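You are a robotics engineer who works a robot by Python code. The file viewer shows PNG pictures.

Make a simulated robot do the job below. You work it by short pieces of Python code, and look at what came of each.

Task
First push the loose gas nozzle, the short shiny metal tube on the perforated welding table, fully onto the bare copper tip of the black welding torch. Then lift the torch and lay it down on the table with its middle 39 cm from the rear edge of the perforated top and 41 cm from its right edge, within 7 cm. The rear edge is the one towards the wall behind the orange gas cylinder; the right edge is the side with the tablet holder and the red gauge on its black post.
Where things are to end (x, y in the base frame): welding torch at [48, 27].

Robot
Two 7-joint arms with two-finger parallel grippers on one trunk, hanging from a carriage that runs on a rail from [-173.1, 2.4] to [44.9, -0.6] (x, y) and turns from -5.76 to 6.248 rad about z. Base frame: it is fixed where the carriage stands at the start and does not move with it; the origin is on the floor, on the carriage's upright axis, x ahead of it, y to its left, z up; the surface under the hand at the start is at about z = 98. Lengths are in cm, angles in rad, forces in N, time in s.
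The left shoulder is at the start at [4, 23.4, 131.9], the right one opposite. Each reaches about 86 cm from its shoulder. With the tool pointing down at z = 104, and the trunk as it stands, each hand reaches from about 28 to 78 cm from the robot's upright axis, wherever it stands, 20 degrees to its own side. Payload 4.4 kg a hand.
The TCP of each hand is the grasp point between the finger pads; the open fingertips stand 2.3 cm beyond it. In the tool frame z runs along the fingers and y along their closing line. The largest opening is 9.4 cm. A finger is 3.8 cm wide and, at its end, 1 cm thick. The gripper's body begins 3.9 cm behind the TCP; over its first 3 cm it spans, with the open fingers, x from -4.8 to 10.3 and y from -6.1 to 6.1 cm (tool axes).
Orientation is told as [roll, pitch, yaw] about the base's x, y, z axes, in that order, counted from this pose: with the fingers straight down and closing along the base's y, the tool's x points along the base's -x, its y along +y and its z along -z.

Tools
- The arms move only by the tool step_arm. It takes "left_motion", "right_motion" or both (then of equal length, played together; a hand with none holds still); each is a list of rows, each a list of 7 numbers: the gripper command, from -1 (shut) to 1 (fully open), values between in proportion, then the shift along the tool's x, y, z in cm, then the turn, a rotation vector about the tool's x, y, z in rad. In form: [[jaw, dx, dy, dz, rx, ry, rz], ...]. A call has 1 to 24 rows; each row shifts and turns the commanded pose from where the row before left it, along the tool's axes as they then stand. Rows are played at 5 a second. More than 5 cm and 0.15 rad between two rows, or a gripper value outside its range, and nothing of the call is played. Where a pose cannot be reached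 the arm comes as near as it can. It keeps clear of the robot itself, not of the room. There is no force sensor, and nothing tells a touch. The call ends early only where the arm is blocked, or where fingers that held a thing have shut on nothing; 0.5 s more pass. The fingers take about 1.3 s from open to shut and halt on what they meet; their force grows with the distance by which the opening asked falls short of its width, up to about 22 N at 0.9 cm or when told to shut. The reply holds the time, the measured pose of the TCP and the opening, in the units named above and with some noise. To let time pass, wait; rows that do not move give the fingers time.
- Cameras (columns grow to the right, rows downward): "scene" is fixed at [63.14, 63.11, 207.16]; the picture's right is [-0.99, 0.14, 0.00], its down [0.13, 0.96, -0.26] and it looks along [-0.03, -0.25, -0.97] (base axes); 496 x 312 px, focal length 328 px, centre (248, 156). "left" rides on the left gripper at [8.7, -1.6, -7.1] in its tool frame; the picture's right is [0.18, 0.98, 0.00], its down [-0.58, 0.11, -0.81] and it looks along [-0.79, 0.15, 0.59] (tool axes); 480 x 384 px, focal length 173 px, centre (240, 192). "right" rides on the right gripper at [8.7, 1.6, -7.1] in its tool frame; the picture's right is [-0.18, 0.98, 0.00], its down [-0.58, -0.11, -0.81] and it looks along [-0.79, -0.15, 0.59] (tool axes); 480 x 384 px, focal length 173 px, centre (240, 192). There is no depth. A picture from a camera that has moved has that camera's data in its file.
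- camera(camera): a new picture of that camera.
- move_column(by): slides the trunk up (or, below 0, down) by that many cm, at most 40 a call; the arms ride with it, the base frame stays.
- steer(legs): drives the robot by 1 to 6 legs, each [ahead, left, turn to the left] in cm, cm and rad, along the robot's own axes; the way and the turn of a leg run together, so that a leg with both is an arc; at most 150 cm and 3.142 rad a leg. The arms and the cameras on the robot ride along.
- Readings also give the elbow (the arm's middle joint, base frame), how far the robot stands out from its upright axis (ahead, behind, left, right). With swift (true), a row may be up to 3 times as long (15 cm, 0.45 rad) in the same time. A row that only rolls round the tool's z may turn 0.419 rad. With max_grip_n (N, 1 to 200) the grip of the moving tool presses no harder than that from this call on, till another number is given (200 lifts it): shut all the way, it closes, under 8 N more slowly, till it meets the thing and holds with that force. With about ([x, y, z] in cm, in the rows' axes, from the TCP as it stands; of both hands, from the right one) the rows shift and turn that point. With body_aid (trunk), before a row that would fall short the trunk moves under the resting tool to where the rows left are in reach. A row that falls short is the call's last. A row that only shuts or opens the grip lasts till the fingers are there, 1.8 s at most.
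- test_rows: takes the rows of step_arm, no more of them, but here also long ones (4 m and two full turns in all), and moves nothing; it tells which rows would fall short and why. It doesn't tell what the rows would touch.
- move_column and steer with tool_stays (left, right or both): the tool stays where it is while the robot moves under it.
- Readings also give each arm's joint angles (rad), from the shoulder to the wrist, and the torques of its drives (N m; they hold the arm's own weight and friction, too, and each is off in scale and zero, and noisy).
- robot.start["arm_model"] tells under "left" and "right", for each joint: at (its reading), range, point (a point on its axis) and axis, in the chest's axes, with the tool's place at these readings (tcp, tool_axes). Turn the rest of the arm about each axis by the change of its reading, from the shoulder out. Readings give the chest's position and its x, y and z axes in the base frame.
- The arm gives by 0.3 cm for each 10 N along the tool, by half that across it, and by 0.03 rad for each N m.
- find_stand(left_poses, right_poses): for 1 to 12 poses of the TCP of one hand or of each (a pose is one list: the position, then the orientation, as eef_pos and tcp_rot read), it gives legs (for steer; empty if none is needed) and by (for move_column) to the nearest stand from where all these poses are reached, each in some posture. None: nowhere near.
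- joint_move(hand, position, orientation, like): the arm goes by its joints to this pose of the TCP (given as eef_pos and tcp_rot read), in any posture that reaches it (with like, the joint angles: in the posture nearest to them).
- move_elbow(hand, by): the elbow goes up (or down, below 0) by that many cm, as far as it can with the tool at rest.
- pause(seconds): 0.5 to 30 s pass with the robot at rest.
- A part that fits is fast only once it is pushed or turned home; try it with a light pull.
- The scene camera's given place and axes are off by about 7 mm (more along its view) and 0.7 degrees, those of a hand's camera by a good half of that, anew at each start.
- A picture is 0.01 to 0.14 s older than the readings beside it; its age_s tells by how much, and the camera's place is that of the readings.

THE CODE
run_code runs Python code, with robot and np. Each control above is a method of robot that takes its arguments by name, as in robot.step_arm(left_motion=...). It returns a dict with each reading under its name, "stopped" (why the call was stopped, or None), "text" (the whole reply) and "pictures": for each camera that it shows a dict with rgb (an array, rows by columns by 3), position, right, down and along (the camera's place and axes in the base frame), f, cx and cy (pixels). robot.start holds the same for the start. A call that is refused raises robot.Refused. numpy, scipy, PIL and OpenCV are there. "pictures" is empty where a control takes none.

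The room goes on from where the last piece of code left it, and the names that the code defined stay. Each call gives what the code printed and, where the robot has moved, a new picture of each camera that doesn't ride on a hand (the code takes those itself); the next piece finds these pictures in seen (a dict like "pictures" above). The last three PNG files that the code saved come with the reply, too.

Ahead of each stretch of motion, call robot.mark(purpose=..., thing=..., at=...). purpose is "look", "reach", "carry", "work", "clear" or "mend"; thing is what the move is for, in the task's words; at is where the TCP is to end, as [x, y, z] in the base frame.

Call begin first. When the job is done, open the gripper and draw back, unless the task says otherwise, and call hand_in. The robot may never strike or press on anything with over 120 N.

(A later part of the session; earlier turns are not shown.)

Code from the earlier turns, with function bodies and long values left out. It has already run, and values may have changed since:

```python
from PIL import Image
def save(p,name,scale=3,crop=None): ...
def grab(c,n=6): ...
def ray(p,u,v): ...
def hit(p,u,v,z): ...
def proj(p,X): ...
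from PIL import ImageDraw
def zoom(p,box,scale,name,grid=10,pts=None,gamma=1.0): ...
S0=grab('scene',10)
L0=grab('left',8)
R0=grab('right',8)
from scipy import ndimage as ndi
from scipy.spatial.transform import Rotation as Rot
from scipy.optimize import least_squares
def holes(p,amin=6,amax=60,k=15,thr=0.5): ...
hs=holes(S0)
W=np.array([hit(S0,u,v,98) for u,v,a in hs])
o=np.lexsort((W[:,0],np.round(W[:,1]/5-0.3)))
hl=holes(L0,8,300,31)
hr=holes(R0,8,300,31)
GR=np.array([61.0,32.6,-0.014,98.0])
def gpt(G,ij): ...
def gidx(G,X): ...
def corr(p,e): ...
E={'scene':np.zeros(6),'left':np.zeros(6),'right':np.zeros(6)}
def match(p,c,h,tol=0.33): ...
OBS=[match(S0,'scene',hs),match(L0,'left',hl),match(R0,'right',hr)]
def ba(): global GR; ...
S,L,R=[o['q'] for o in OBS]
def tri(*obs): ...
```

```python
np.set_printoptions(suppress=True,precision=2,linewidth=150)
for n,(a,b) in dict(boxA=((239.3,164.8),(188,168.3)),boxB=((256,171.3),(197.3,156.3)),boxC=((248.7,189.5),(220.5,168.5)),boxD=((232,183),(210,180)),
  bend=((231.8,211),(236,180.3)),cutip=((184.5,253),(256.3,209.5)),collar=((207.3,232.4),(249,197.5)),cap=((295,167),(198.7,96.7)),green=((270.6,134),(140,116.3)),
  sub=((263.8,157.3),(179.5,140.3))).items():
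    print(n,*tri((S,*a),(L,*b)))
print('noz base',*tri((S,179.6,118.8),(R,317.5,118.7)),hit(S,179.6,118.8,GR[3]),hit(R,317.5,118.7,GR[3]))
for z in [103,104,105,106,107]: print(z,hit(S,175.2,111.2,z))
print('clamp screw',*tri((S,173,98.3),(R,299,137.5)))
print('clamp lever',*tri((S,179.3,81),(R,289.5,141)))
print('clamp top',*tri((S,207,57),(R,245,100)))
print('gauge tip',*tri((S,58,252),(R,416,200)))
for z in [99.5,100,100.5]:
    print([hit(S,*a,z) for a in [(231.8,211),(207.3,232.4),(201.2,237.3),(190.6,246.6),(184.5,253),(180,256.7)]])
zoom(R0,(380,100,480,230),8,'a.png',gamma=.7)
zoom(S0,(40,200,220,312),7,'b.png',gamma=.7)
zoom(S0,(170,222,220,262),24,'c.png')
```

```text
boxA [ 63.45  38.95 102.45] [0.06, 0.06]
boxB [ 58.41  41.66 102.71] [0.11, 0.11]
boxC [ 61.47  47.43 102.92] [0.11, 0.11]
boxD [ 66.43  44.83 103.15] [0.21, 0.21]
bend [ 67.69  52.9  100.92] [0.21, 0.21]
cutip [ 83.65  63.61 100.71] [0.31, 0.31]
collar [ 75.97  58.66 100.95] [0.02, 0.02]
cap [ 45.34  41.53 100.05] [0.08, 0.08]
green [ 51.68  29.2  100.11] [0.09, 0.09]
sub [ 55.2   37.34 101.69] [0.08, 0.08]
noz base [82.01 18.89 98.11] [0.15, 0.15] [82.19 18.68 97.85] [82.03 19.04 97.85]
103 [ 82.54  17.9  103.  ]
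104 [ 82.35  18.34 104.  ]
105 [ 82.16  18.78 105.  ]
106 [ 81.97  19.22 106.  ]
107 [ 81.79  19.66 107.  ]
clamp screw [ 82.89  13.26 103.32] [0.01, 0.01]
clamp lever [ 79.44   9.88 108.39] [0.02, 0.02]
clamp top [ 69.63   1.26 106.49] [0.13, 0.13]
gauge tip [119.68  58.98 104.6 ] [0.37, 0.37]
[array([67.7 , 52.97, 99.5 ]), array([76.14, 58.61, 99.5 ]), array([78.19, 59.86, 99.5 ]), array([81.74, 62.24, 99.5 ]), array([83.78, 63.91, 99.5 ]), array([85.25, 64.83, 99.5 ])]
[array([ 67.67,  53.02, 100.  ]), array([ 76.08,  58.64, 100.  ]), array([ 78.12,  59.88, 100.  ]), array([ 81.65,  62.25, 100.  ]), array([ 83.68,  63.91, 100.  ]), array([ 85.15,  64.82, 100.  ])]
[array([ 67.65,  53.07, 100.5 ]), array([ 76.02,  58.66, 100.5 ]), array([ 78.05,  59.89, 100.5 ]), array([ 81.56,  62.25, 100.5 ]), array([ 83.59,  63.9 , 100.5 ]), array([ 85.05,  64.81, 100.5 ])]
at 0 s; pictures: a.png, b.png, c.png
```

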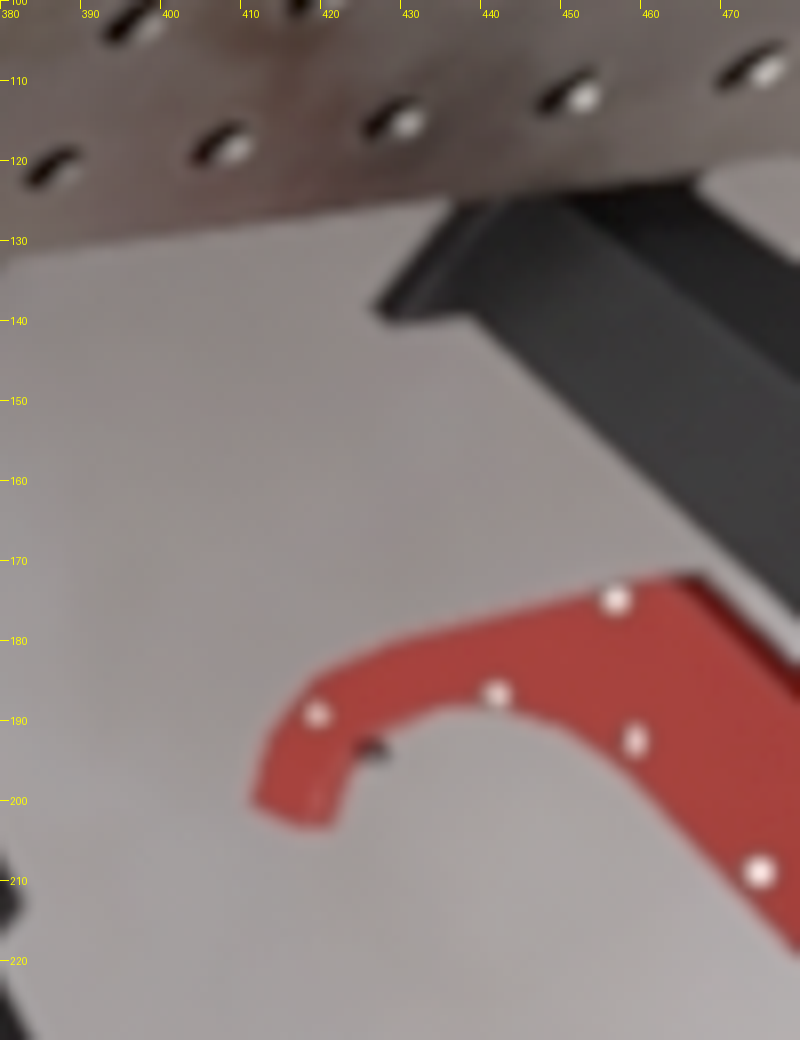

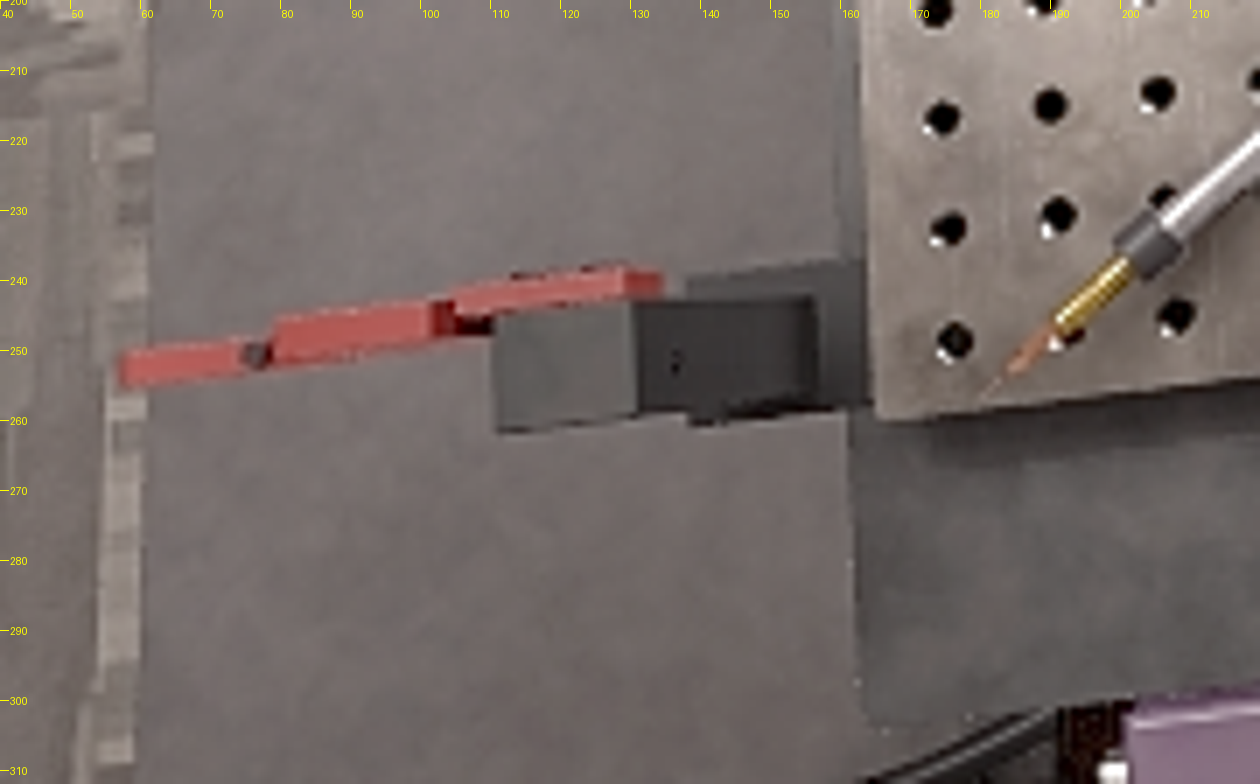

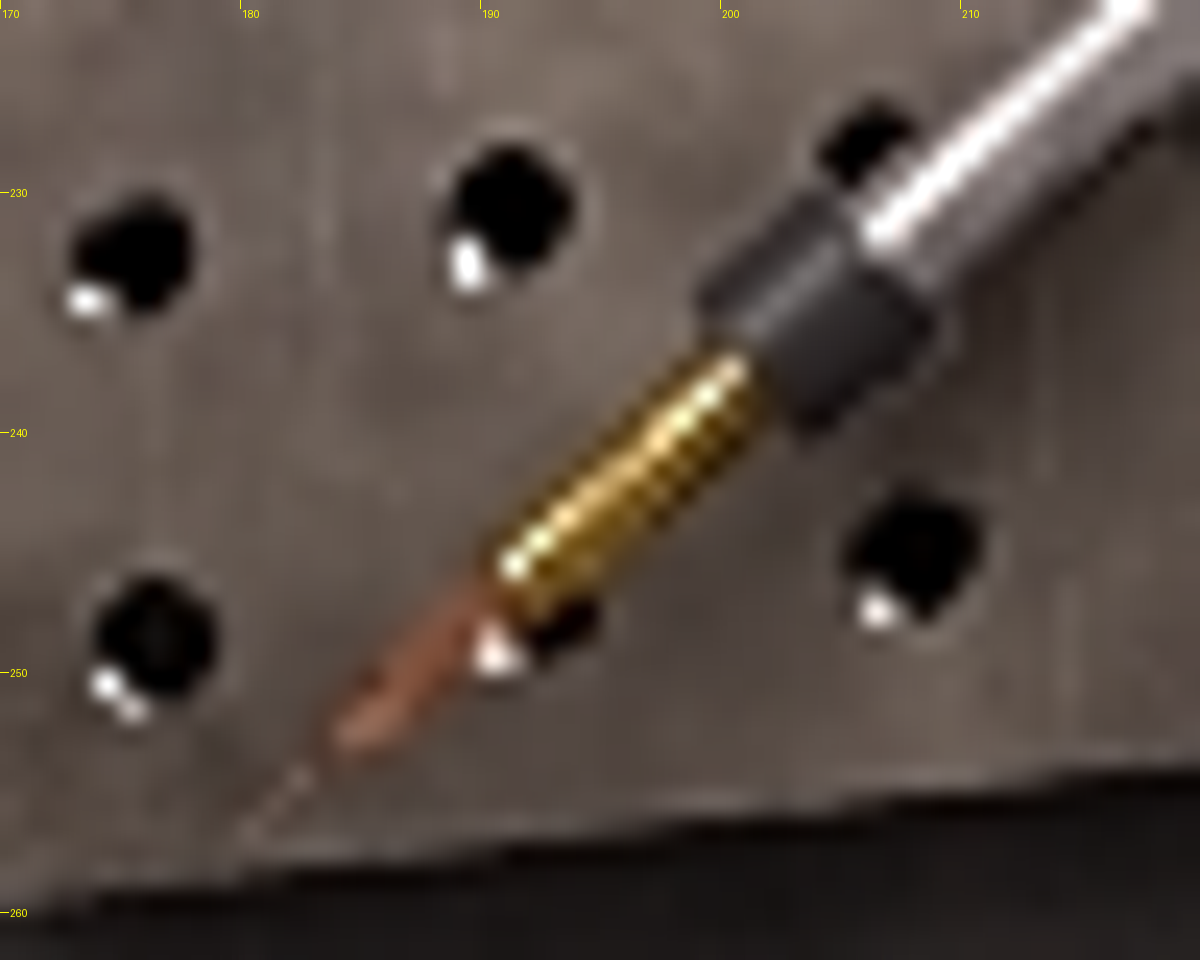

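```python
zoom(S0,(70,0,230,80),8,'a.png',gamma=.5)
zoom(R0,(140,110,270,235),8,'b.png',gamma=.5)
zoom(L0,(0,90,130,330),5,'c.png',gamma=.5,grid=20)
for z in [105,110,115,120,125]: print('trunk corner',hit(S,408,52,z),hit(S,392,0,z))
for z in [98,110,120,130,140]: print('tablet',hit(S,88,8,z),hit(S,116,32,z),hit(S,167,27,z),hit(S,155,2,z),hit(S,160,47,z),hit(S,138,18,z))
print('clamps',hit(S,231,90,103.3),hit(S,284,78,103.3),hit(S,296,62,108.4),hit(S,335,42,106),hit(S,340,54,98))
print('cable',[hit(S,*a,99)[:2] for a in [(268,119),(272,106),(281,100),(300,109),(345,132),(393,175),(402,210),(401,245),(396,285)]])
print('handle',[hit(S,*a,101.9) for a in [(256,173),(289,162.3),(293.5,173.8),(255.5,189)]])
```

```text
trunk corner [  0.93   7.46 105.  ] [  1.35 -13.93 105.  ]
trunk corner [  4.03  10.22 110.  ] [  4.43 -10.1  110.  ]
trunk corner [  7.12  12.99 115.  ] [  7.5   -6.27 115.  ]
trunk corner [ 10.22  15.75 120.  ] [ 10.57  -2.44 120.  ]
trunk corner [ 13.31  18.52 125.  ] [ 13.65   1.39 125.  ]
tablet [113.76 -31.32  98.  ] [103.32 -19.22  98.  ] [ 84.08 -18.83  98.  ] [ 87.95 -30.59  98.  ] [ 87.23 -10.61  98.  ] [ 94.8  -24.26  98.  ]
tablet [108.11 -20.79 110.  ] [ 98.84 -10.04 110.  ] [ 81.74  -9.69 110.  ] [ 85.18 -20.14 110.  ] [ 84.55  -2.39 110.  ] [ 91.27 -14.52 110.  ]
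tablet [103.4  -12.01 120.  ] [ 95.1   -2.39 120.  ] [ 79.8   -2.08 120.  ] [ 82.87 -11.43 120.  ] [ 82.31   4.46 120.  ] [ 88.33  -6.4  120.  ]
tablet [ 98.7   -3.23 130.  ] [ 91.37   5.27 130.  ] [ 77.85   5.54 130.  ] [ 80.57  -2.73 130.  ] [ 80.07  11.31 130.  ] [ 85.38   1.72 130.  ]
tablet [ 93.99   5.54 140.  ] [ 87.63  12.92 140.  ] [ 75.9   13.15 140.  ] [ 78.26   5.98 140.  ] [ 77.83  18.16 140.  ] [ 82.44   9.84 140.  ]
clamps [ 63.06  12.79 103.3 ] [ 44.49  10.72 103.3 ] [ 40.58   8.09 108.4 ] [ 25.44   0.91 106.  ] [21.56  1.09 98.  ]
cable [array([51.63, 23.23]), array([49.55, 18.63]), array([46.08, 16.79]), array([40.04, 21.02]), array([26.22, 31.36]), array([13.56, 48.11]), array([13.44, 59.67]), array([16.41, 70.23]), array([20.79, 81.5 ])]
handle [array([ 58.44,  42.16, 101.9 ]), array([ 47.33,  40.04, 101.9 ]), array([ 46.51,  43.99, 101.9 ]), array([ 59.3 ,  47.29, 101.9 ])]
at 0 s; pictures: a.png, b.png, c.png
```

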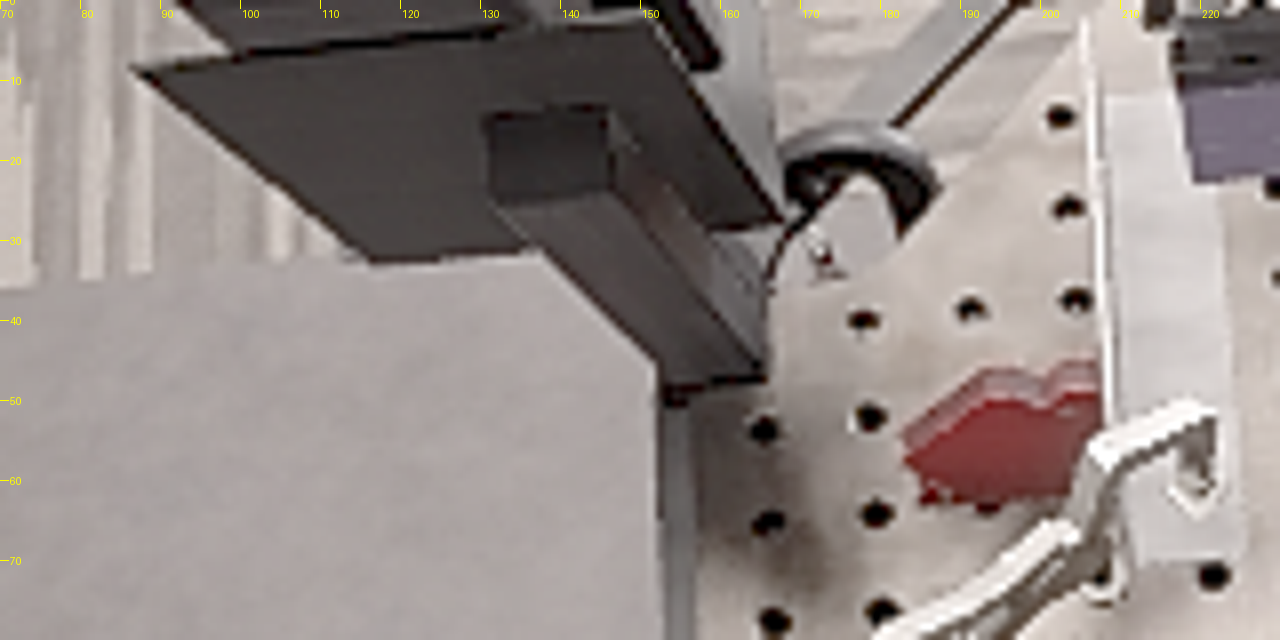

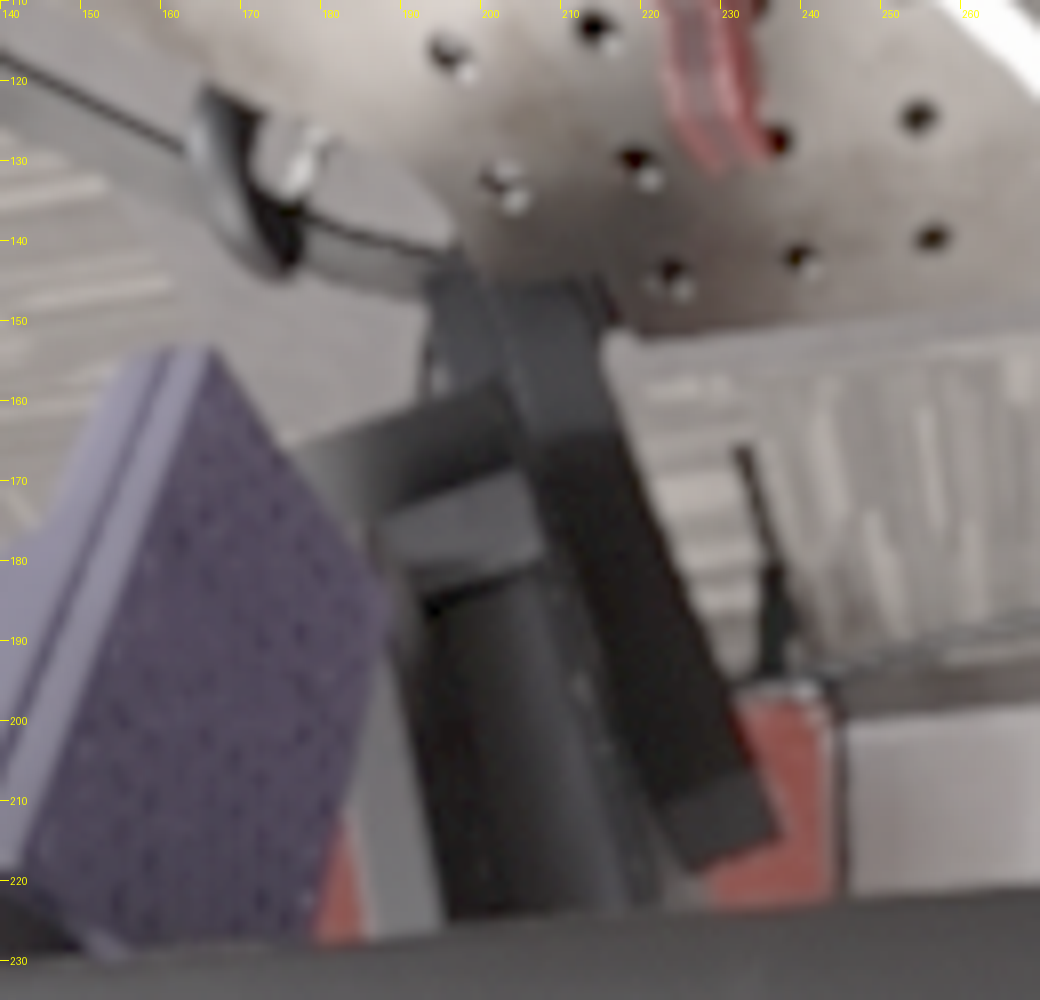

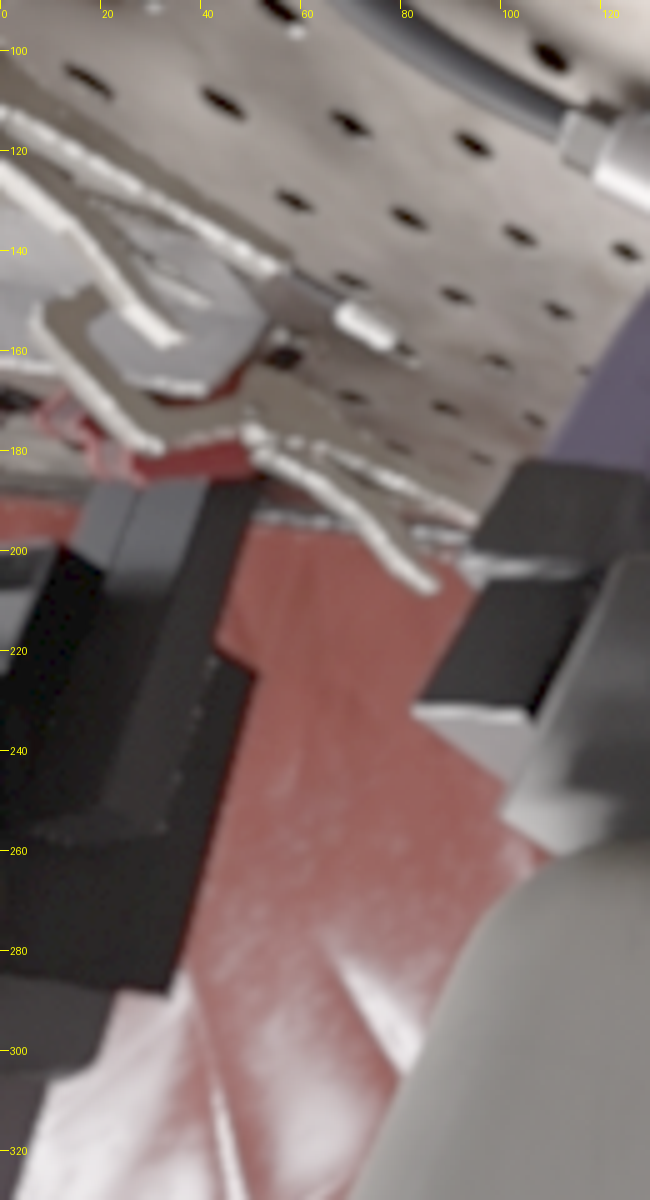

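```python
AM=robot.start['arm_model']
R00=np.diag([-1.,1,-1])
def Rz(a): return Rot.from_euler('z',a,degrees=True).as_matrix()
def Ry(a): return Rot.from_euler('y',a,degrees=True).as_matrix()
def Rx(a): return Rot.from_euler('x',a,degrees=True).as_matrix()
def rv(v): return Rot.from_rotvec(v).as_matrix()
def lg(M): return Rot.from_matrix(M).as_rotvec()
def rpy2R(e): return Rot.from_euler('xyz',e).as_matrix()@R00
def R2rpy(M): return Rot.from_matrix(M@R00.T).as_euler('xyz')
def unit(v): v=np.array(v,float); return v/np.linalg.norm(v)
def rod(a,t):
    K=np.array([[0,-a[2],a[1]],[a[2],0,-a[0]],[-a[1],a[0],0]]);return np.eye(3)+np.sin(t)*K+(1-np.cos(t))*K@K
MM={h:dict(ax=np.array([unit(a) for a in AM[h]['axis']]),pt=np.array(AM[h]['point']),at=np.array(AM[h]['at']),rg=np.array(AM[h]['range']),tcp=np.array(AM[h]['tcp']),T=Rot.from_matrix(np.array(AM[h]['tool_axes']).T).as_matrix()) for h in AM}
def fk(h,q,st):
    m=MM[h];M=Rz(st[2]);t=np.array([st[0],st[1],st[3]],float);pts=[];axs=[]
    for i in range(7):
        pts.append(M@m['pt'][i]+t);axs.append(M@m['ax'][i])
        Q=rod(m['ax'][i],q[i]-m['at'][i]);t=t+M@(m['pt'][i]-Q@m['pt'][i]);M=M@Q
    return M@m['tcp']+t,M@m['T'],np.array(pts),np.array(axs)
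def ik(h,p,M,q0,st,it=60,k=0.03):
    q=np.array(q0,float);rg=MM[h]['rg'];mid=rg.mean(1);hw=(rg[:,1]-rg[:,0])/2
    for i in range(it):
        pp,Mm,pts,axs=fk(h,q,st);e=np.r_[(p-pp)/30,lg(M@Mm.T)]
        J=np.r_[np.cross(axs,pp-pts).T/30,axs.T];Ji=J.T@np.linalg.inv(J@J.T+1e-3*np.eye(6))
        dq=Ji@e
        if i<it-5: dq+=(np.eye(7)-Ji@J)@(-k*((q-mid)/hw)**5*5)
        dq*=min(1,0.3/(np.abs(dq).max()+1e-9));q=np.clip(q+dq,rg[:,0]+.02,rg[:,1]-.02)
    pp,Mm,pts,axs=fk(h,q,st)
    return q,np.linalg.norm(p-pp)+30*np.linalg.norm(lg(M@Mm.T)),np.minimum(q-rg[:,0],rg[:,1]-q).min(),pts
ZT=GR[3]
G0=np.array([54.2,43.45,100.7]); HA=11.5
COL0=np.array([78.05,59.9,100.5]); T0=unit([15.94,10.9,0]); MID0=np.array([61.0,43.5,100.4])
NOZ=np.array([82.1,18.9,ZT])
RL0=Rz(HA)@R00
qL0=np.array(robot.start['left_joint angles']);qR0=np.array(robot.start['right_joint angles'])
def Rpick(az,al): return Rz(az)@Ry(-al)@Rz(180)@R00   # fingers lean toward azimuth az, camera on top
def torchR(az,pit): return Rz(az)@Ry(-pit)@Rz(-34.4)
for st in [(14,-.2,28,134),(18,-.2,35,134),(22,-.3,40,134),(26,-.3,45,134)]:
    print('stand',st)
    q,e,m,pts=ik('left',G0,RL0,qL0,st);print(' Lgrasp',q,round(e,2),round(m,2),pts[3]);ql=q
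    D=Rz(-35);q,e,m,pts=ik('left',np.array([48,28,100.4])+D@(G0-MID0),D@RL0,ql,st);print(' Lplace',q,round(e,2),round(m,2),pts[3])
    q0=qR0.copy();q0[6]+=np.pi
    q,e,m,pts=ik('right',NOZ+[0,0,6],Rpick(10,20),q0,st);print(' Rgrasp',q,round(e,2),round(m,2),pts[3]);qr=q
    for az,pit,g in [(0,15,(43,32,108)),(-15,15,(43,34,108)),(-30,15,(44,38,108)),(-15,30,(43,34,112))]:
        D=torchR(az,pit);g=np.array(g,float)
        q,e,m,pts=ik('left',g,D@RL0,ql,st);print('  fit',az,pit,'L',q,round(e,2),round(m,2))
        for d in [15,6]:
            p=g+D@(COL0+d*T0-G0);M=Rz(az)@Ry(90-pit)@Rpick(0,20)
            q,e,m,pts=ik('right',p,M,qr,st);print('      R',p,q,round(e,2),round(m,2),pts[3],pts[5])
```

```text
stand (14, -0.2, 28, 134)
 Lgrasp [-1.13  2.55  0.65  1.61  1.87 -0.75  0.65] 21.25 0.02 [ 23.95  53.67 145.37]
 Lplace [-1.13  2.55  0.66  2.12  1.35 -0.76  0.75] 16.23 0.02 [ 23.97  53.65 145.4 ]
 Rgrasp [ 1.4   0.36 -1.72  1.13 -1.97  1.18  1.22] 0.0 0.76 [ 64.73 -11.36 127.4 ]
  fit 0 15 L [-1.13  2.55  0.71  2.28  1.1  -0.79  0.96] 3.22 0.02
      R [ 85.53  32.09 119.19] [ 1.56 -0.1  -1.29  0.05 -1.16  1.99  0.89] 22.13 0.02 [ 58.12   4.15 134.4 ] [ 86.08  21.09 133.62]
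      R [ 76.83  32.09 116.86] [ 1.5  -0.17 -1.31  0.05 -1.1   1.99  0.94] 13.92 0.02 [ 56.39   6.14 132.23] [ 83.02  24.93 129.61]
  fit -15 15 L [-1.13  2.53  0.65  2.24  1.18 -0.67  0.56] 0.0 0.03
      R [ 84.1   23.08 119.19] [ 1.52  0.01 -1.27  0.06 -1.07  1.99  1.04] 11.6 0.02 [ 60.46   0.79 133.14] [ 89.96  14.76 131.27]
      R [ 75.7   25.34 116.86] [ 1.46 -0.03 -1.41  0.16 -0.91  1.99  1.11] 3.31 0.02 [ 59.26   2.29 130.27] [ 86.38  20.25 126.92]
  fit -30 15 L [-1.09  2.48  0.59  2.13  1.45 -0.57 -0.04] 0.0 0.06
      R [ 80.87  16.81 119.19] [ 1.48  0.14 -1.45  0.18 -0.82  1.95  1.2 ] 0.15 0.06 [ 62.6   -3.44 131.06] [ 92.25  10.12 128.51]
      R [ 73.35  21.17 116.86] [ 1.42  0.36 -1.49  0.88 -0.74  1.56  1.49] 0.0 0.45 [ 64.94 -11.28 128.8 ] [ 84.83  14.53 126.16]
  fit -15 30 L [-1.02  2.44  0.59  2.36  0.79 -0.57  0.86] 0.0 0.13
      R [ 79.9   24.2  133.81] [ 1.72  0.07 -1.38  0.35 -1.03  1.94  1.27] 6.96 0.07 [ 61.1   -1.36 140.33] [ 86.17  18.61 146.79]
      R [ 72.38  26.23 129.31] [ 1.71  0.08 -1.66  0.55 -0.76  1.85  1.35] 0.0 0.16 [ 61.3   -1.25 138.82] [ 82.42  23.53 141.73]
stand (18, -0.2, 35, 134)
 Lgrasp [-1.13  2.55  0.71  1.66  1.79 -0.77  0.68] 24.77 0.02 [ 21.4   54.39 145.52]
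 Lplace [-1.13  2.55  0.71  2.17  1.3  -0.8   0.75] 19.6 0.02 [ 21.4   54.4  145.51]
 Rgrasp [ 1.39  0.58 -1.72  1.45 -2.05  1.25  1.44] 0.0 0.76 [ 71.56 -13.19 127.73]
  fit 0 15 L [-1.13  2.55  0.77  2.31  1.07 -0.81  0.93] 7.13 0.02
      R [ 85.53  32.09 119.19] [ 1.5   0.15 -1.32  0.4  -0.99  1.92  1.11] 15.41 0.09 [ 66.84   2.31 132.03] [ 90.69  24.67 132.02]
      R [ 76.83  32.09 116.86] [ 1.48 -0.09 -1.43  0.05 -0.97  1.99  0.96] 7.21 0.02 [ 61.37   9.22 130.99] [ 87.17  29.05 127.78]
  fit -15 15 L [-1.13  2.55  0.71  2.27  1.17 -0.69  0.52] 3.11 0.02
      R [ 84.1   23.08 119.19] [ 1.5   0.1  -1.45  0.05 -0.9   1.99  1.03] 4.78 0.02 [ 65.9    3.74 131.73] [ 95.05  18.37 129.3 ]
      R [ 75.7   25.34 116.86] [ 1.46  0.36 -1.59  0.8  -0.67  1.71  1.33] 0.0 0.3 [ 69.99  -4.77 129.98] [ 88.51  21.9  126.16]
  fit -30 15 L [-1.13  2.53  0.66  2.15  1.43 -0.59 -0.07] 0.0 0.02
      R [ 80.87  16.81 119.19] [ 1.46  0.65 -1.51  1.03 -0.69  1.58  1.5 ] 0.0 0.43 [ 72.1  -15.4  130.52] [ 92.36  10.18 128.49]
      R [ 73.35  21.17 116.86] [ 1.36  0.64 -1.44  1.29 -0.78  1.38  1.66] 0.0 0.63 [ 71.75 -15.39 127.84] [ 84.83  14.53 126.16]
  fit -15 30 L [-1.06  2.48  0.65  2.38  0.79 -0.57  0.81] 0.0 0.08
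      R [ 79.9   24.2  133.81] [ 1.79  0.29 -1.72  0.63 -0.69  1.9   1.37] 0.0 0.11 [ 68.65  -2.86 141.64] [ 89.95  21.51 146.23]
      R [ 72.38  26.23 129.31] [ 1.73  0.41 -1.65  1.09 -0.74  1.63  1.59] 0.0 0.38 [ 70.45  -6.81 139.43] [ 82.43  23.53 141.73]
stand (22, -0.3, 40, 134)
 Lgrasp [-1.13  2.55  0.74  1.73  1.72 -0.78  0.71] 25.56 0.02 [ 20.67  54.35 145.58]
 Lplace [-1.13  2.55  0.72  2.23  1.24 -0.82  0.76] 20.58 0.02 [ 20.64  54.37 145.54]
 Rgrasp [ 1.37  0.71 -1.71  1.67 -2.11  1.32  1.6 ] 0.0 0.69 [ 77.11 -13.61 127.66]
  fit 0 15 L [-1.13  2.55  0.78  2.37  1.03 -0.83  0.92] 8.1 0.02
      R [ 85.53  32.09 119.19] [ 1.51  0.07 -1.46  0.11 -0.91  1.99  0.98] 9.29 0.02 [ 68.65   8.72 132.18] [ 94.79  28.28 130.36]
      R [ 76.83  32.09 116.86] [ 1.48  0.15 -1.65  0.46 -0.69  1.94  1.12] 0.0 0.07 [ 70.32   6.37 130.17] [ 90.1   32.09 126.16]
  fit -15 15 L [-1.13  2.55  0.72  2.32  1.13 -0.7   0.51] 4.06 0.02
      R [ 84.1   23.08 119.19] [ 1.51  0.5  -1.63  0.78 -0.63  1.78  1.29] 0.0 0.23 [ 76.22  -5.47 131.67] [ 96.91  19.65 128.49]
      R [ 75.7   25.34 116.86] [ 1.42  0.58 -1.53  1.18 -0.71  1.53  1.49] 0.0 0.47 [ 76.69  -8.43 129.22] [ 88.52  21.9  126.16]
  fit -30 15 L [-1.13  2.55  0.67  2.19  1.4  -0.59 -0.09] 0.1 0.02
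      R [ 80.87  16.81 119.19] [ 1.4   0.86 -1.44  1.36 -0.72  1.44  1.63] 0.0 0.57 [ 77.33 -18.83 129.72] [ 92.36  10.18 128.49]
      R [ 73.35  21.17 116.86] [ 1.31  0.81 -1.39  1.55 -0.82  1.25  1.78] 0.0 0.75 [ 77.07 -17.21 127.27] [ 84.83  14.53 126.16]
  fit -15 30 L [-1.06  2.49  0.66  2.42  0.77 -0.56  0.77] 0.0 0.07
      R [ 79.9   24.2  133.81] [ 1.82  0.55 -1.69  1.08 -0.69  1.72  1.58] 0.0 0.29 [ 75.99  -7.75 141.93] [ 89.95  21.51 146.23]
      R [ 72.38  26.23 129.31] [ 1.72  0.58 -1.6   1.37 -0.77  1.51  1.76] 0.0 0.49 [ 76.7   -8.53 138.86] [ 82.43  23.53 141.73]
stand (26, -0.3, 45, 134)
 Lgrasp [-1.13  2.55  0.76  1.79  1.66 -0.79  0.72] 26.28 0.02 [ 19.94  54.   145.63]
 Lplace [-1.13  2.55  0.72  2.28  1.18 -0.84  0.76] 21.31 0.02 [ 19.89  54.04 145.55]
 Rgrasp [ 1.34  0.83 -1.7   1.86 -2.16  1.38  1.75] 0.0 0.62 [ 82.39 -13.16 127.4 ]
  fit 0 15 L [-1.13  2.55  0.78  2.42  0.99 -0.83  0.9 ] 8.7 0.02
      R [ 85.53  32.09 119.19] [ 1.5   0.15 -1.66  0.16 -0.72  1.99  0.99] 5.71 0.02 [ 73.51  10.72 131.1 ] [ 98.43  31.76 128.64]
      R [ 76.83  32.09 116.86] [ 1.47  0.44 -1.63  0.98 -0.66  1.69  1.33] 0.0 0.32 [ 79.44   1.48 130.45] [ 90.1   32.09 126.16]
  fit -15 15 L [-1.13  2.55  0.73  2.36  1.1  -0.71  0.48] 4.65 0.02
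      R [ 84.1   23.08 119.19] [ 1.47  0.75 -1.55  1.18 -0.67  1.61  1.46] 0.0 0.4 [ 82.61  -9.65 131.04] [ 96.91  19.65 128.49]
      R [ 75.7   25.34 116.86] [ 1.36  0.75 -1.46  1.45 -0.76  1.41  1.62] 0.0 0.6 [ 82.33 -10.14 128.26] [ 88.52  21.9  126.16]
  fit -30 15 L [-1.13  2.55  0.68  2.23  1.38 -0.6  -0.12] 0.83 0.02
      R [ 80.87  16.81 119.19] [ 1.32  1.04 -1.37  1.61 -0.75  1.32  1.73] 0.0 0.69 [ 82.06 -20.84 129.29] [ 92.36  10.18 128.49]
      R [ 73.35  21.17 116.86] [ 1.26  0.96 -1.36  1.77 -0.86  1.13  1.89] 0.0 0.74 [ 82.14 -18.04 127.16] [ 84.83  14.53 126.16]
  fit -15 30 L [-1.07  2.49  0.66  2.46  0.75 -0.55  0.73] 0.0 0.05
      R [ 79.9   24.2  133.81] [ 1.82  0.74 -1.63  1.37 -0.72  1.61  1.75] 0.0 0.4 [ 82.06  -9.8  141.09] [ 89.95  21.51 146.23]
      R [ 72.38  26.23 129.31] [ 1.71  0.73 -1.56  1.6  -0.81  1.42  1.91] 0.0 0.58 [ 82.41  -8.97 138.14] [ 82.43  23.53 141.73]
at 0 s; pictures: none, as the robot has not moved
```

```python
qLn=np.array([1.2,1.0,1.5,1.8,1.9,-1.4,0.5])
def rotfrom(a,b):
    c=np.cross(a,b);return rv(unit(c)*np.arctan2(np.linalg.norm(c),a@b))
for st in [(28,-.4,20,140),(30,-.4,25,140)]:
    print('stand',st)
    q,e,m,pts=ik('left',G0,RL0,qLn,st);print(' Lgrasp',q,round(e,2),round(m,2),pts[3]);ql=q
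    D=Rz(-42);q,e,m,pts=ik('left',np.array([48,27.5,100.4])+D@(G0-MID0),D@RL0,ql,st);print(' Lplace',q,round(e,2),round(m,2),pts[3])
    for paz,al in [(90,0),(110,15)]:
        q0=qR0.copy();q0[6]+=np.radians(180-paz+st[2])
        q,e,m,pts=ik('right',NOZ+[0,0,6],Rpick(paz,al),q0,st);print(' Rgrasp',paz,al,q,round(e,2),round(m,2),pts[3]);qr=q
        for az,pit,g in [(-15,20,(44,33,109)),(-25,20,(45,35,109)),(-25,30,(45,35,112)),(-35,20,(46,36,109))]:
            D=torchR(az,pit);g=np.array(g,float)
            q,e,m,pts=ik('left',g,D@RL0,ql,st);print('  fit',az,pit,'L',q,round(e,2),round(m,2))
            for d in [16,6]:
                p=g+D@(COL0+d*T0-G0);M=rotfrom(np.array([0,0,-1.]),-D@T0)@Rpick(paz,al)
                q,e,m,pts=ik('right',p,M,qr,st);print('      R',p,q,round(e,2),round(m,2),pts[3],pts[5])
```

```text
stand (28, -0.4, 20, 140)
 Lgrasp [ 0.16  0.75 -0.4   2.    0.77 -1.77  0.43] 0.0 0.24 [ 22.2   48.78 112.71]
 Lplace [ 0.33  1.07 -1.1   2.41  0.73 -1.51  0.34] 0.0 0.11 [ 20.4   55.36 121.19]
 Rgrasp 90 0 [ 1.29  0.16 -1.71  1.19 -1.76  1.3  -0.15] 0.0 0.56 [ 74.53 -11.54 129.34]
  fit -15 20 L [ 0.    1.24 -0.63  2.49  0.68 -1.28  0.18] 9.31 0.02
      R [ 84.91  22.13 124.19] [ 1.4  -0.06 -1.39  0.35 -0.7   1.93 -0.57] 4.31 0.08 [ 72.44  -3.38 134.26] [ 97.93  16.75 130.53]
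      R [ 75.83  24.57 120.77] [ 1.34  0.03 -1.54  0.79 -0.56  1.7  -0.47] 0.0 0.3 [ 73.51  -6.81 131.56] [ 90.53  20.61 126.32]
  fit -25 20 L [-0.    1.28 -0.56  2.49  0.84 -1.19 -0.08] 4.06 0.02
      R [ 83.4   17.19 124.19] [ 1.38  0.24 -1.5   0.85 -0.52  1.7  -0.59] 0.0 0.31 [ 76.08 -13.97 133.35] [ 97.19  10.74 129.74]
      R [ 74.89  21.17 120.77] [ 1.25  0.25 -1.41  1.16 -0.66  1.46 -0.45] 0.0 0.55 [ 75.16 -14.95 128.92] [ 88.67  14.71 126.32]
  fit -25 30 L [-0.27  1.43 -0.32  2.49  0.79 -0.91 -0.01] 8.54 0.02
      R [ 80.43  18.58 134.31] [ 1.56  0.29 -1.48  1.09 -0.57  1.6  -0.36] 0.0 0.41 [ 76.97 -15.7  140.03] [ 93.13  12.63 142.41]
      R [ 72.58  22.24 129.31] [ 1.42  0.27 -1.4   1.34 -0.73  1.39 -0.22] 0.0 0.61 [ 76.54 -15.12 134.96] [ 85.28  16.29 137.41]
  fit -35 20 L [ 0.04  1.29 -0.56  2.49  0.97 -1.16 -0.33] 0.0 0.02
      R [ 80.72  11.79 124.19] [ 1.26  0.52 -1.33  1.31 -0.63  1.43 -0.55] 0.0 0.57 [ 75.91 -24.71 130.36] [ 93.18   3.04 129.73]
      R [ 73.03  17.19 120.77] [ 1.13  0.44 -1.28  1.48 -0.79  1.25 -0.43] 0.0 0.75 [ 74.56 -22.37 125.83] [ 85.49   8.44 126.31]
 Rgrasp 110 15 [ 1.22  0.27 -1.59  1.26 -1.72  1.14 -0.58] 0.0 0.67 [ 74.64 -15.59 127.09]
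  fit -15 20 L [ 0.    1.24 -0.63  2.49  0.68 -1.28  0.18] 9.31 0.02
      R [ 84.91  22.13 124.19] [ 1.37 -0.11 -1.35  0.18 -0.55  1.97 -0.93] 0.13 0.03 [ 71.4   -1.93 133.21] [ 98.92  14.71 127.31]
      R [ 75.83  24.57 120.77] [ 1.22  0.14 -1.37  0.95 -0.56  1.51 -0.74] 0.0 0.5 [ 73.8  -10.97 127.63] [ 89.93  17.21 123.86]
  fit -25 20 L [-0.    1.28 -0.56  2.49  0.84 -1.19 -0.08] 4.06 0.02
      R [ 83.4   17.19 124.19] [ 1.25  0.31 -1.3   0.97 -0.5   1.54 -0.87] 0.0 0.46 [ 75.56 -17.25 129.18] [ 96.38   7.85 126.76]
      R [ 74.89  21.17 120.77] [ 1.1   0.31 -1.24  1.24 -0.65  1.31 -0.78] 0.0 0.69 [ 73.75 -17.66 124.31] [ 87.87  11.82 123.34]
  fit -25 30 L [-0.27  1.43 -0.32  2.49  0.79 -0.91 -0.01] 8.54 0.02
      R [ 80.43  18.58 134.31] [ 1.41  0.36 -1.28  1.21 -0.59  1.42 -0.64] 0.0 0.58 [ 76.95 -18.72 134.99] [ 92.79   9.52 139.57]
      R [ 72.58  22.24 129.31] [ 1.26  0.33 -1.23  1.44 -0.76  1.23 -0.54] 0.0 0.73 [ 75.77 -17.82 129.7 ] [ 84.94  13.19 134.56]
  fit -35 20 L [ 0.04  1.29 -0.56  2.49  0.97 -1.16 -0.33] 0.0 0.02
      R [ 80.72  11.79 124.19] [ 1.09  0.54 -1.15  1.36 -0.58  1.32 -0.9 ] 0.0 0.68 [ 74.11 -26.43 125.7 ] [ 92.34   0.7  126.31]
      R [ 73.03  17.19 120.77] [ 0.97  0.46 -1.13  1.52 -0.74  1.14 -0.82] 0.0 0.86 [ 72.22 -24.11 121.29] [ 84.65   6.1  122.89]
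stand (30, -0.4, 25, 140)
 Lgrasp [ 0.21  0.7  -0.44  1.99  0.74 -1.8   0.38] 0.0 0.2 [ 22.13  47.12 111.62]
 Lplace [ 0.4   1.03 -1.17  2.4   0.73 -1.53  0.29] 0.0 0.11 [ 19.35  54.4  120.57]
 Rgrasp 90 0 [ 1.29  0.29 -1.72  1.37 -1.79  1.3  -0.01] 0.0 0.7 [ 78.78 -12.24 129.51]
  fit -15 20 L [ 0.09  1.19 -0.71  2.49  0.7  -1.32  0.1 ] 8.68 0.02
      R [ 84.91  22.13 124.19] [ 1.42  0.13 -1.57  0.62 -0.49  1.87 -0.53] 0.0 0.14 [ 77.89  -5.85 134.3 ] [ 99.61  18.17 129.74]
      R [ 75.83  24.57 120.77] [ 1.3   0.22 -1.48  1.06 -0.59  1.56 -0.37] 0.0 0.44 [ 78.31  -9.45 130.4 ] [ 90.53  20.61 126.32]
  fit -25 20 L [ 0.11  1.22 -0.65  2.49  0.86 -1.24 -0.16] 3.42 0.02
      R [ 83.4   17.19 124.19] [ 1.34  0.43 -1.43  1.12 -0.56  1.57 -0.5 ] 0.0 0.44 [ 80.18 -17.08 132.23] [ 97.19  10.74 129.74]
      R [ 74.89  21.17 120.77] [ 1.2   0.4  -1.35  1.36 -0.71  1.36 -0.37] 0.0 0.65 [ 78.83 -16.44 127.61] [ 88.67  14.71 126.32]
  fit -25 30 L [-0.13  1.32 -0.4   2.49  0.87 -1.01 -0.16] 7.66 0.02
      R [ 80.43  18.58 134.31] [ 1.52  0.45 -1.42  1.31 -0.61  1.5  -0.26] 0.0 0.51 [ 81.01 -17.53 138.82] [ 93.13  12.63 142.41]
      R [ 72.58  22.24 129.31] [ 1.37  0.4  -1.35  1.51 -0.78  1.32 -0.12] 0.0 0.69 [ 80.35 -15.82 133.73] [ 85.29  16.29 137.41]
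  fit -35 20 L [ 0.16  1.22 -0.65  2.48  0.98 -1.22 -0.39] 0.0 0.03
      R [ 80.72  11.79 124.19] [ 1.2   0.67 -1.28  1.5  -0.66  1.34 -0.49] 0.0 0.66 [ 79.03 -26.43 129.51] [ 93.18   3.04 129.73]
      R [ 73.03  17.19 120.77] [ 1.08  0.57 -1.24  1.64 -0.83  1.17 -0.37] 0.0 0.84 [ 77.87 -23.34 125.13] [ 85.49   8.44 126.31]
 Rgrasp 110 15 [ 1.2   0.4  -1.59  1.44 -1.78  1.13 -0.45] 0.0 0.8 [ 78.61 -16.5  126.98]
  fit -15 20 L [ 0.09  1.19 -0.71  2.49  0.7  -1.32  0.1 ] 8.68 0.02
      R [ 84.91  22.13 124.19] [ 1.31  0.26 -1.38  0.82 -0.47  1.65 -0.77] 0.0 0.36 [ 78.79 -10.66 130.89] [ 99.01  14.78 127.28]
      R [ 75.83  24.57 120.77] [ 1.15  0.3  -1.3   1.19 -0.61  1.39 -0.66] 0.0 0.62 [ 77.68 -13.03 125.93] [ 89.93  17.21 123.86]
  fit -25 20 L [ 0.11  1.22 -0.65  2.49  0.86 -1.24 -0.16] 3.42 0.02
      R [ 83.4   17.19 124.19] [ 1.17  0.49 -1.23  1.21 -0.54  1.42 -0.8 ] 0.0 0.59 [ 79.02 -19.85 127.66] [ 96.38   7.85 126.76]
      R [ 74.89  21.17 120.77] [ 1.03  0.44 -1.18  1.43 -0.69  1.22 -0.71] 0.0 0.79 [ 77.03 -19.03 122.99] [ 87.87  11.82 123.34]
  fit -25 30 L [-0.13  1.32 -0.4   2.49  0.87 -1.01 -0.16] 7.66 0.02
      R [ 80.43  18.58 134.31] [ 1.35  0.51 -1.21  1.41 -0.64  1.33 -0.55] 0.0 0.68 [ 80.55 -20.2  133.57] [ 92.79   9.52 139.56]
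      R [ 72.58  22.24 129.31] [ 1.2   0.45 -1.19  1.6  -0.81  1.15 -0.45] 0.0 0.85 [ 79.29 -18.45 128.54] [ 84.94  13.19 134.56]
  fit -35 20 L [ 0.16  1.22 -0.65  2.48  0.98 -1.22 -0.39] 0.0 0.03
      R [ 80.72  11.79 124.19] [ 1.02  0.69 -1.1   1.54 -0.59  1.22 -0.86] 0.0 0.78 [ 77.02 -28.15 125.04] [ 92.34   0.7  126.31]
      R [ 73.03  17.19 120.77] [ 0.9   0.58 -1.09  1.68 -0.76  1.04 -0.78] 0.0 0.84 [ 75.38 -25.19 120.76] [ 84.65   6.1  122.89]
at 0 s; pictures: none, as the robot has not moved
```

```python
robot.mark(purpose='reach',thing='gas nozzle',at=[82.1,18.9,103.8])
r=robot.move_column(by=6,tool_stays='both');print(r['text'])
if not r['stopped']:
    r=robot.steer(legs=[[21.3,-8.0,0.70]],tool_stays='both');print(r['text'])
ST=r
```

```text
time_s: 1.4
left_eef_pos: [36.72, 48.0, 127.52]
left_tcp_rot: [0.0, -0.001, 0.0]
left_gripper_width: 9.42
left_joint angles: [-0.079, 1.578, 0.248, 2.068, 1.658, -1.716, 0.504]
left_joint torques: [7.53, 16.61, 8.48, -0.07, -0.04, 0.05, -0.02]
left_elbow: [7.05, 60.9, 138.69]
right_eef_pos: [62.18, 1.63, 133.77]
right_tcp_rot: [-0.003, 0.001, 0.0]
right_gripper_width: 9.41
right_joint angles: [1.707, 0.059, -1.428, 1.004, -1.538, 1.772, -2.185]
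right_joint torques: [25.54, 2.89, 9.73, 0.37, 0.15, 0.12, 0.02]
right_elbow: [41.08, -22.7, 143.71]
trunk travel left (down, up): [-51.6, 25.4]
robot x, y, heading: [-0.23, 0.02, -0.003]
stands out: [67.5, 9.4, 67.7, 30.2]
chest position: [0.06, 0.02, 137.84]
chest axes: [[1.0, 0.0, 0.0001], [0.0, 1.0, 0.0001], [-0.0001, -0.0001, 1.0]]
time_s: 7.4
left_eef_pos: [36.9, 48.09, 127.42]
left_tcp_rot: [0.004, -0.003, -0.001]
left_gripper_width: 9.42
left_joint angles: [-0.681, 2.295, 0.621, 2.155, 1.944, -1.127, 0.257]
left_joint torques: [13.89, 6.72, 7.25, -3.14, 0.05, -0.12, 0.06]
left_elbow: [7.49, 53.03, 156.29]
right_eef_pos: [61.95, 1.49, 133.83]
right_tcp_rot: [0.001, -0.003, -0.003]
right_gripper_width: 9.41
right_joint angles: [1.724, 1.072, -1.271, 2.443, -1.187, 1.787, -1.021]
right_joint torques: [13.13, 0.6, 9.15, -2.12, 0.14, 0.19, 0.02]
right_elbow: [75.91, -27.0, 141.88]
trunk travel left (down, up): [-51.5, 25.5]
robot x, y, heading: [21.95, -0.67, 0.694]
stands out: [47.7, 9.4, 58.6, 62.0]
chest position: [22.22, -0.12, 137.78]
chest axes: [[0.7689, 0.6394, 0.0004], [-0.6394, 0.7689, 0.0004], [0.0, -0.0006, 1.0]]
at 7 s; pictures: scene
```

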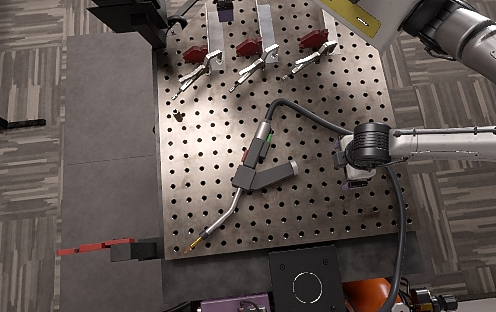

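```python
from scipy.spatial.transform import RotationSpline
from scipy.interpolate import CubicSpline, PchipInterpolator
def pose(h,r=None):
    r=r or ST;return np.array(r[h+'_eef_pos'],float),rpy2R(r[h+'_tcp_rot'])
def stand(r=None):
    r=r or ST;c=r['chest position'];a=r['chest axes'][0];return (c[0],c[1],np.degrees(np.arctan2(a[1],a[0])),c[2])
def rows(start,poses,jaw):
    p,M=start;out=[];jaw=np.broadcast_to(jaw,(len(poses),))
    for (p1,M1),j in zip(poses,jaw):
        out.append([float(j),*map(float,M.T@(p1-p)),*map(float,lg(M.T@M1))]);p,M=p1,M1
    return out
def ease(n,e=0.25):
    t=(np.arange(n)+.5)/n;v=np.minimum(1,np.minimum(t,1-t)/e+0.15) if e>0 else np.ones(n);return np.cumsum(v)/v.sum()
def bez(P,s):
    P=[np.array(x,float) for x in P]
    while len(P)>1: P=[a*(1-s)+b*s for a,b in zip(P,P[1:])]
    return P[0]
def path(a,b,n,via=(),e=0.25,rs=lambda s:s):
    w=lg(b[1]@a[1].T);return [(bez([a[0],*via,b[0]],s),rv(w*rs(s))@a[1]) for s in ease(n,e)]
def jaw(w): return 2*w/9.42-1
def mx(R_): a=np.array(R_);return np.linalg.norm(a[:,1:4],axis=1).max().round(2),np.linalg.norm(a[:,4:],axis=1).max().round(3)
st=stand();print(st)
pl=path(pose('left'),(G0,RL0),16,via=[G0+[0,0,18]])
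print(robot.test_rows(left_motion=rows(pose('left'),pl,1))['text'])
pr=path(pose('right'),(NOZ+[0,0,6],Rpick(90,0)),16,via=[NOZ+[0,0,25]])
print(robot.test_rows(right_motion=rows(pose('right'),pr,1))['text'])
qLn=np.array([1.2,.4,-1.6,1.8,1.6,-1.3,0.5])
for k in [0,0.03]:
  q,e,m,pts=ik('left',G0+[0,0,11],RL0,qLn,st,k=k);print(' Lpre',q,round(e,2),round(m,2),pts[3]);ql=q
  q,e,m,pts=ik('left',G0,RL0,ql,st,k=k);print(' Lgrasp',q,round(e,2),round(m,2),pts[3])
  q,e,m,pts=ik('left',np.array([45,35,110]),torchR(-25,15)@RL0,q,st,k=k);print(' Lfit',q,round(e,2),round(m,2),pts[3])
  D=Rz(-45);q,e,m,pts=ik('left',np.array([48,27.5,100.4])+D@(G0-MID0),D@RL0,q,st,k=k);print(' Lplace',q,round(e,2),round(m,2),pts[3])
```

```text
(22.22, -0.12, np.float64(39.74615087720928), 137.78)
left hand would fall short: row 8, 9, 10, 11, 12, 13, 14, 15, 16 (row 8: joint 1, 2 at its end (1 is at the shoulder); short by 1.2 cm and 0.0 rad; another posture of the arm reaches the last pose; with body_aid the robot looks for a place from which the rows are in reach)
every row is in reach
 Lpre [ 1.42  0.58 -1.65  1.72  1.42 -1.44  0.66] 0.0 0.57 [ 24.01  55.09 132.72]
 Lgrasp [ 1.27  0.53 -1.72  1.58  1.29 -1.28  0.63] 0.0 0.73 [ 24.79  53.47 127.13]
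 Lfit [ 1.41  0.78 -1.78  2.22  1.18 -1.14 -0.02] 0.0 0.29 [ 16.52  57.14 132.43]
 Lplace [ 1.26  0.61 -1.88  2.09  1.09 -1.3   0.31] 0.0 0.42 [ 21.61  54.67 127.1 ]
 Lpre [ 1.43  0.58 -1.65  1.72  1.43 -1.43  0.67] 0.0 0.57 [ 24.03  55.09 132.8 ]
 Lgrasp [ 1.18  0.53 -1.59  1.58  1.22 -1.36  0.6 ] 0.0 0.65 [ 23.92  52.99 124.79]
 Lfit [ 1.2   0.8  -1.54  2.22  1.15 -1.29 -0.09] 0.0 0.29 [ 15.06  56.34 127.66]
 Lplace [ 1.1   0.64 -1.68  2.09  1.04 -1.43  0.23] 0.0 0.42 [ 19.25  53.79 122.89]
at 7 s; pictures: scene
```

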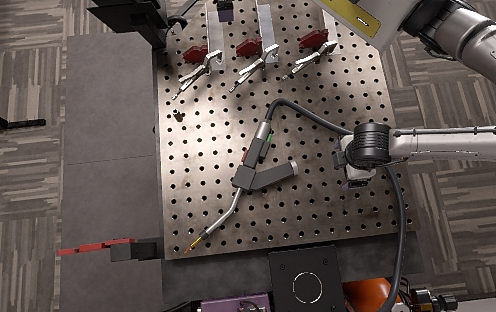

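```python
qa=np.array(ST['left_joint angles'])
ql,e,m,pts=ik('left',G0+[0,0,11],RL0,qLn,st,k=0)
for s in np.linspace(0,1,11):
    p,M,pts,_=fk('left',qa+(ql-qa)*s,st);print(p,R2rpy(M),pts[3])
```

```text
[ 37.05  48.2  127.42] [ 0. -0. -0.] [  7.33  52.9  156.52]
[ 31.37  55.17 128.41] [ 0.02 -0.07  0.26] [ -0.49  52.12 154.91]
[ 26.    59.5  127.11] [-0.03 -0.11  0.49] [ -6.66  51.31 150.91]
[ 22.64  61.5  123.62] [-0.13 -0.12  0.66] [-10.46  50.88 145.22]
[ 22.38  61.56 118.89] [-0.24 -0.1   0.76] [-11.43  51.09 138.78]
[ 25.35  60.06 114.23] [-0.34 -0.05  0.78] [ -9.52  51.97 132.69]
[ 30.81  57.3  110.76] [-0.4  -0.01  0.73] [ -5.02  53.33 127.95]
[ 37.48  53.62 108.99] [-0.41  0.01  0.62] [  1.43  54.8  125.36]
[ 44.07  49.55 108.82] [-0.35  0.01  0.48] [  9.01  55.9  125.33]
[ 49.73  45.87 109.83] [-0.22  0.01  0.33] [ 16.82  56.13 127.9 ]
[ 54.2   43.45 111.7 ] [0.  0.  0.2] [ 24.01  55.09 132.72]
at 7 s; pictures: none, as the robot has not moved
```

```python
print('ring',*tri((S,307.5,287.5),(L,356,121)))
for z in [112,117]:
  for q1,q3 in [(0.3,-.5),(0.8,-1),(1.2,-1.4),(1.6,-1.8),(2,-2.2)]:
    q,e,m,pts=ik('left',np.array([54.2,43.45,z]),RL0,[q1,.4,q3,1.8,1.3,-1.4,.5],st,k=0)
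    T=np.array([fk('left',qa+(q-qa)*s,st)[0] for s in np.linspace(0,1,21)])
    print(z,q,round(e,2),round(m,2),pts[3],'len',np.linalg.norm(np.diff(T,axis=0),axis=1).sum().round(1),T.min(0),T.max(0))
```

```text
ring [46.82 79.51 94.83] [0.19, 0.19]
112 [ 0.9   0.43 -0.89  1.72  0.99 -1.95  0.47] 0.0 0.06 [ 23.77  49.22 117.68] len 72.7 [ 20.68  43.45 107.44] [ 54.2   63.36 128.48]
112 [ 1.07  0.52 -1.14  1.72  1.16 -1.78  0.57] 0.0 0.23 [ 23.22  52.32 122.59] len 70.3 [ 21.21  43.45 108.18] [ 54.2   62.73 128.47]
112 [ 1.27  0.57 -1.43  1.72  1.32 -1.59  0.64] 0.0 0.42 [ 23.39  54.43 128.44] len 68.2 [ 21.82  43.45 108.73] [ 54.2   62.11 128.46]
112 [ 1.5   0.57 -1.75  1.72  1.48 -1.37  0.67] 0.0 0.64 [ 24.42  55.18 134.94] len 66.2 [ 22.3   43.45 109.04] [ 54.2   61.5  128.41]
112 [ 1.7   0.52 -2.03  1.72  1.63 -1.16  0.68] 0.0 0.53 [ 26.11  54.42 140.88] len 65.0 [ 23.05  42.72 109.19] [ 54.2   60.78 128.28]
117 [ 1.02  0.46 -0.93  1.75  1.12 -1.99  0.54] 0.0 0.02 [ 24.69  51.02 121.29] len 69.5 [ 21.17  43.45 111.27] [ 54.2   62.61 128.8 ]
117 [ 1.14  0.52 -1.1   1.75  1.23 -1.86  0.6 ] 0.0 0.15 [ 24.03  52.99 124.9 ] len 67.9 [ 21.58  43.45 111.82] [ 54.2  62.2 128.8]
117 [ 1.34  0.58 -1.39  1.75  1.39 -1.66  0.65] 0.0 0.35 [ 23.65  54.9  130.81] len 65.8 [ 22.13  43.45 112.44] [ 54.2   61.64 128.81]
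117 [ 1.58  0.58 -1.71  1.75  1.55 -1.44  0.68] 0.0 0.57 [ 24.07  55.43 137.54] len 63.8 [ 22.64  43.45 112.78] [ 54.2   61.09 128.78]
117 [ 1.79  0.53 -2.    1.75  1.71 -1.23  0.66] 0.0 0.56 [ 25.26  54.41 143.8 ] len 62.7 [ 23.33  42.86 112.94] [ 54.2   60.4  128.67]
at 7 s; pictures: none, as the robot has not moved
```

```python
robot.mark(purpose='reach',thing='welding torch',at=[54.2,43.45,100.7])
q,e,m,pts=ik('left',np.array([54.2,43.45,116]),RL0,[1.5,.4,-1.7,1.8,1.3,-1.4,.5],st,k=0)
ST=robot.joint_move(hand='left',position=[54.2,43.45,116],orientation=[0,0,float(np.radians(HA))],like=[float(x) for x in q]);print(ST['text'])
L1=grab('left',8);save(L1,'a.png',2.5)
```

```text
Traceback (most recent call last):
  File "code13", line 4, in <module>
    ST=robot.joint_move(hand='left',position=[54.2,43.45,116],orientation=[0,0,float(np.radians(HA))],like=[float(x) for x in q]);print(ST['text'])
Refused: it found no way there; nothing moved
at 7 s; pictures: scene
```

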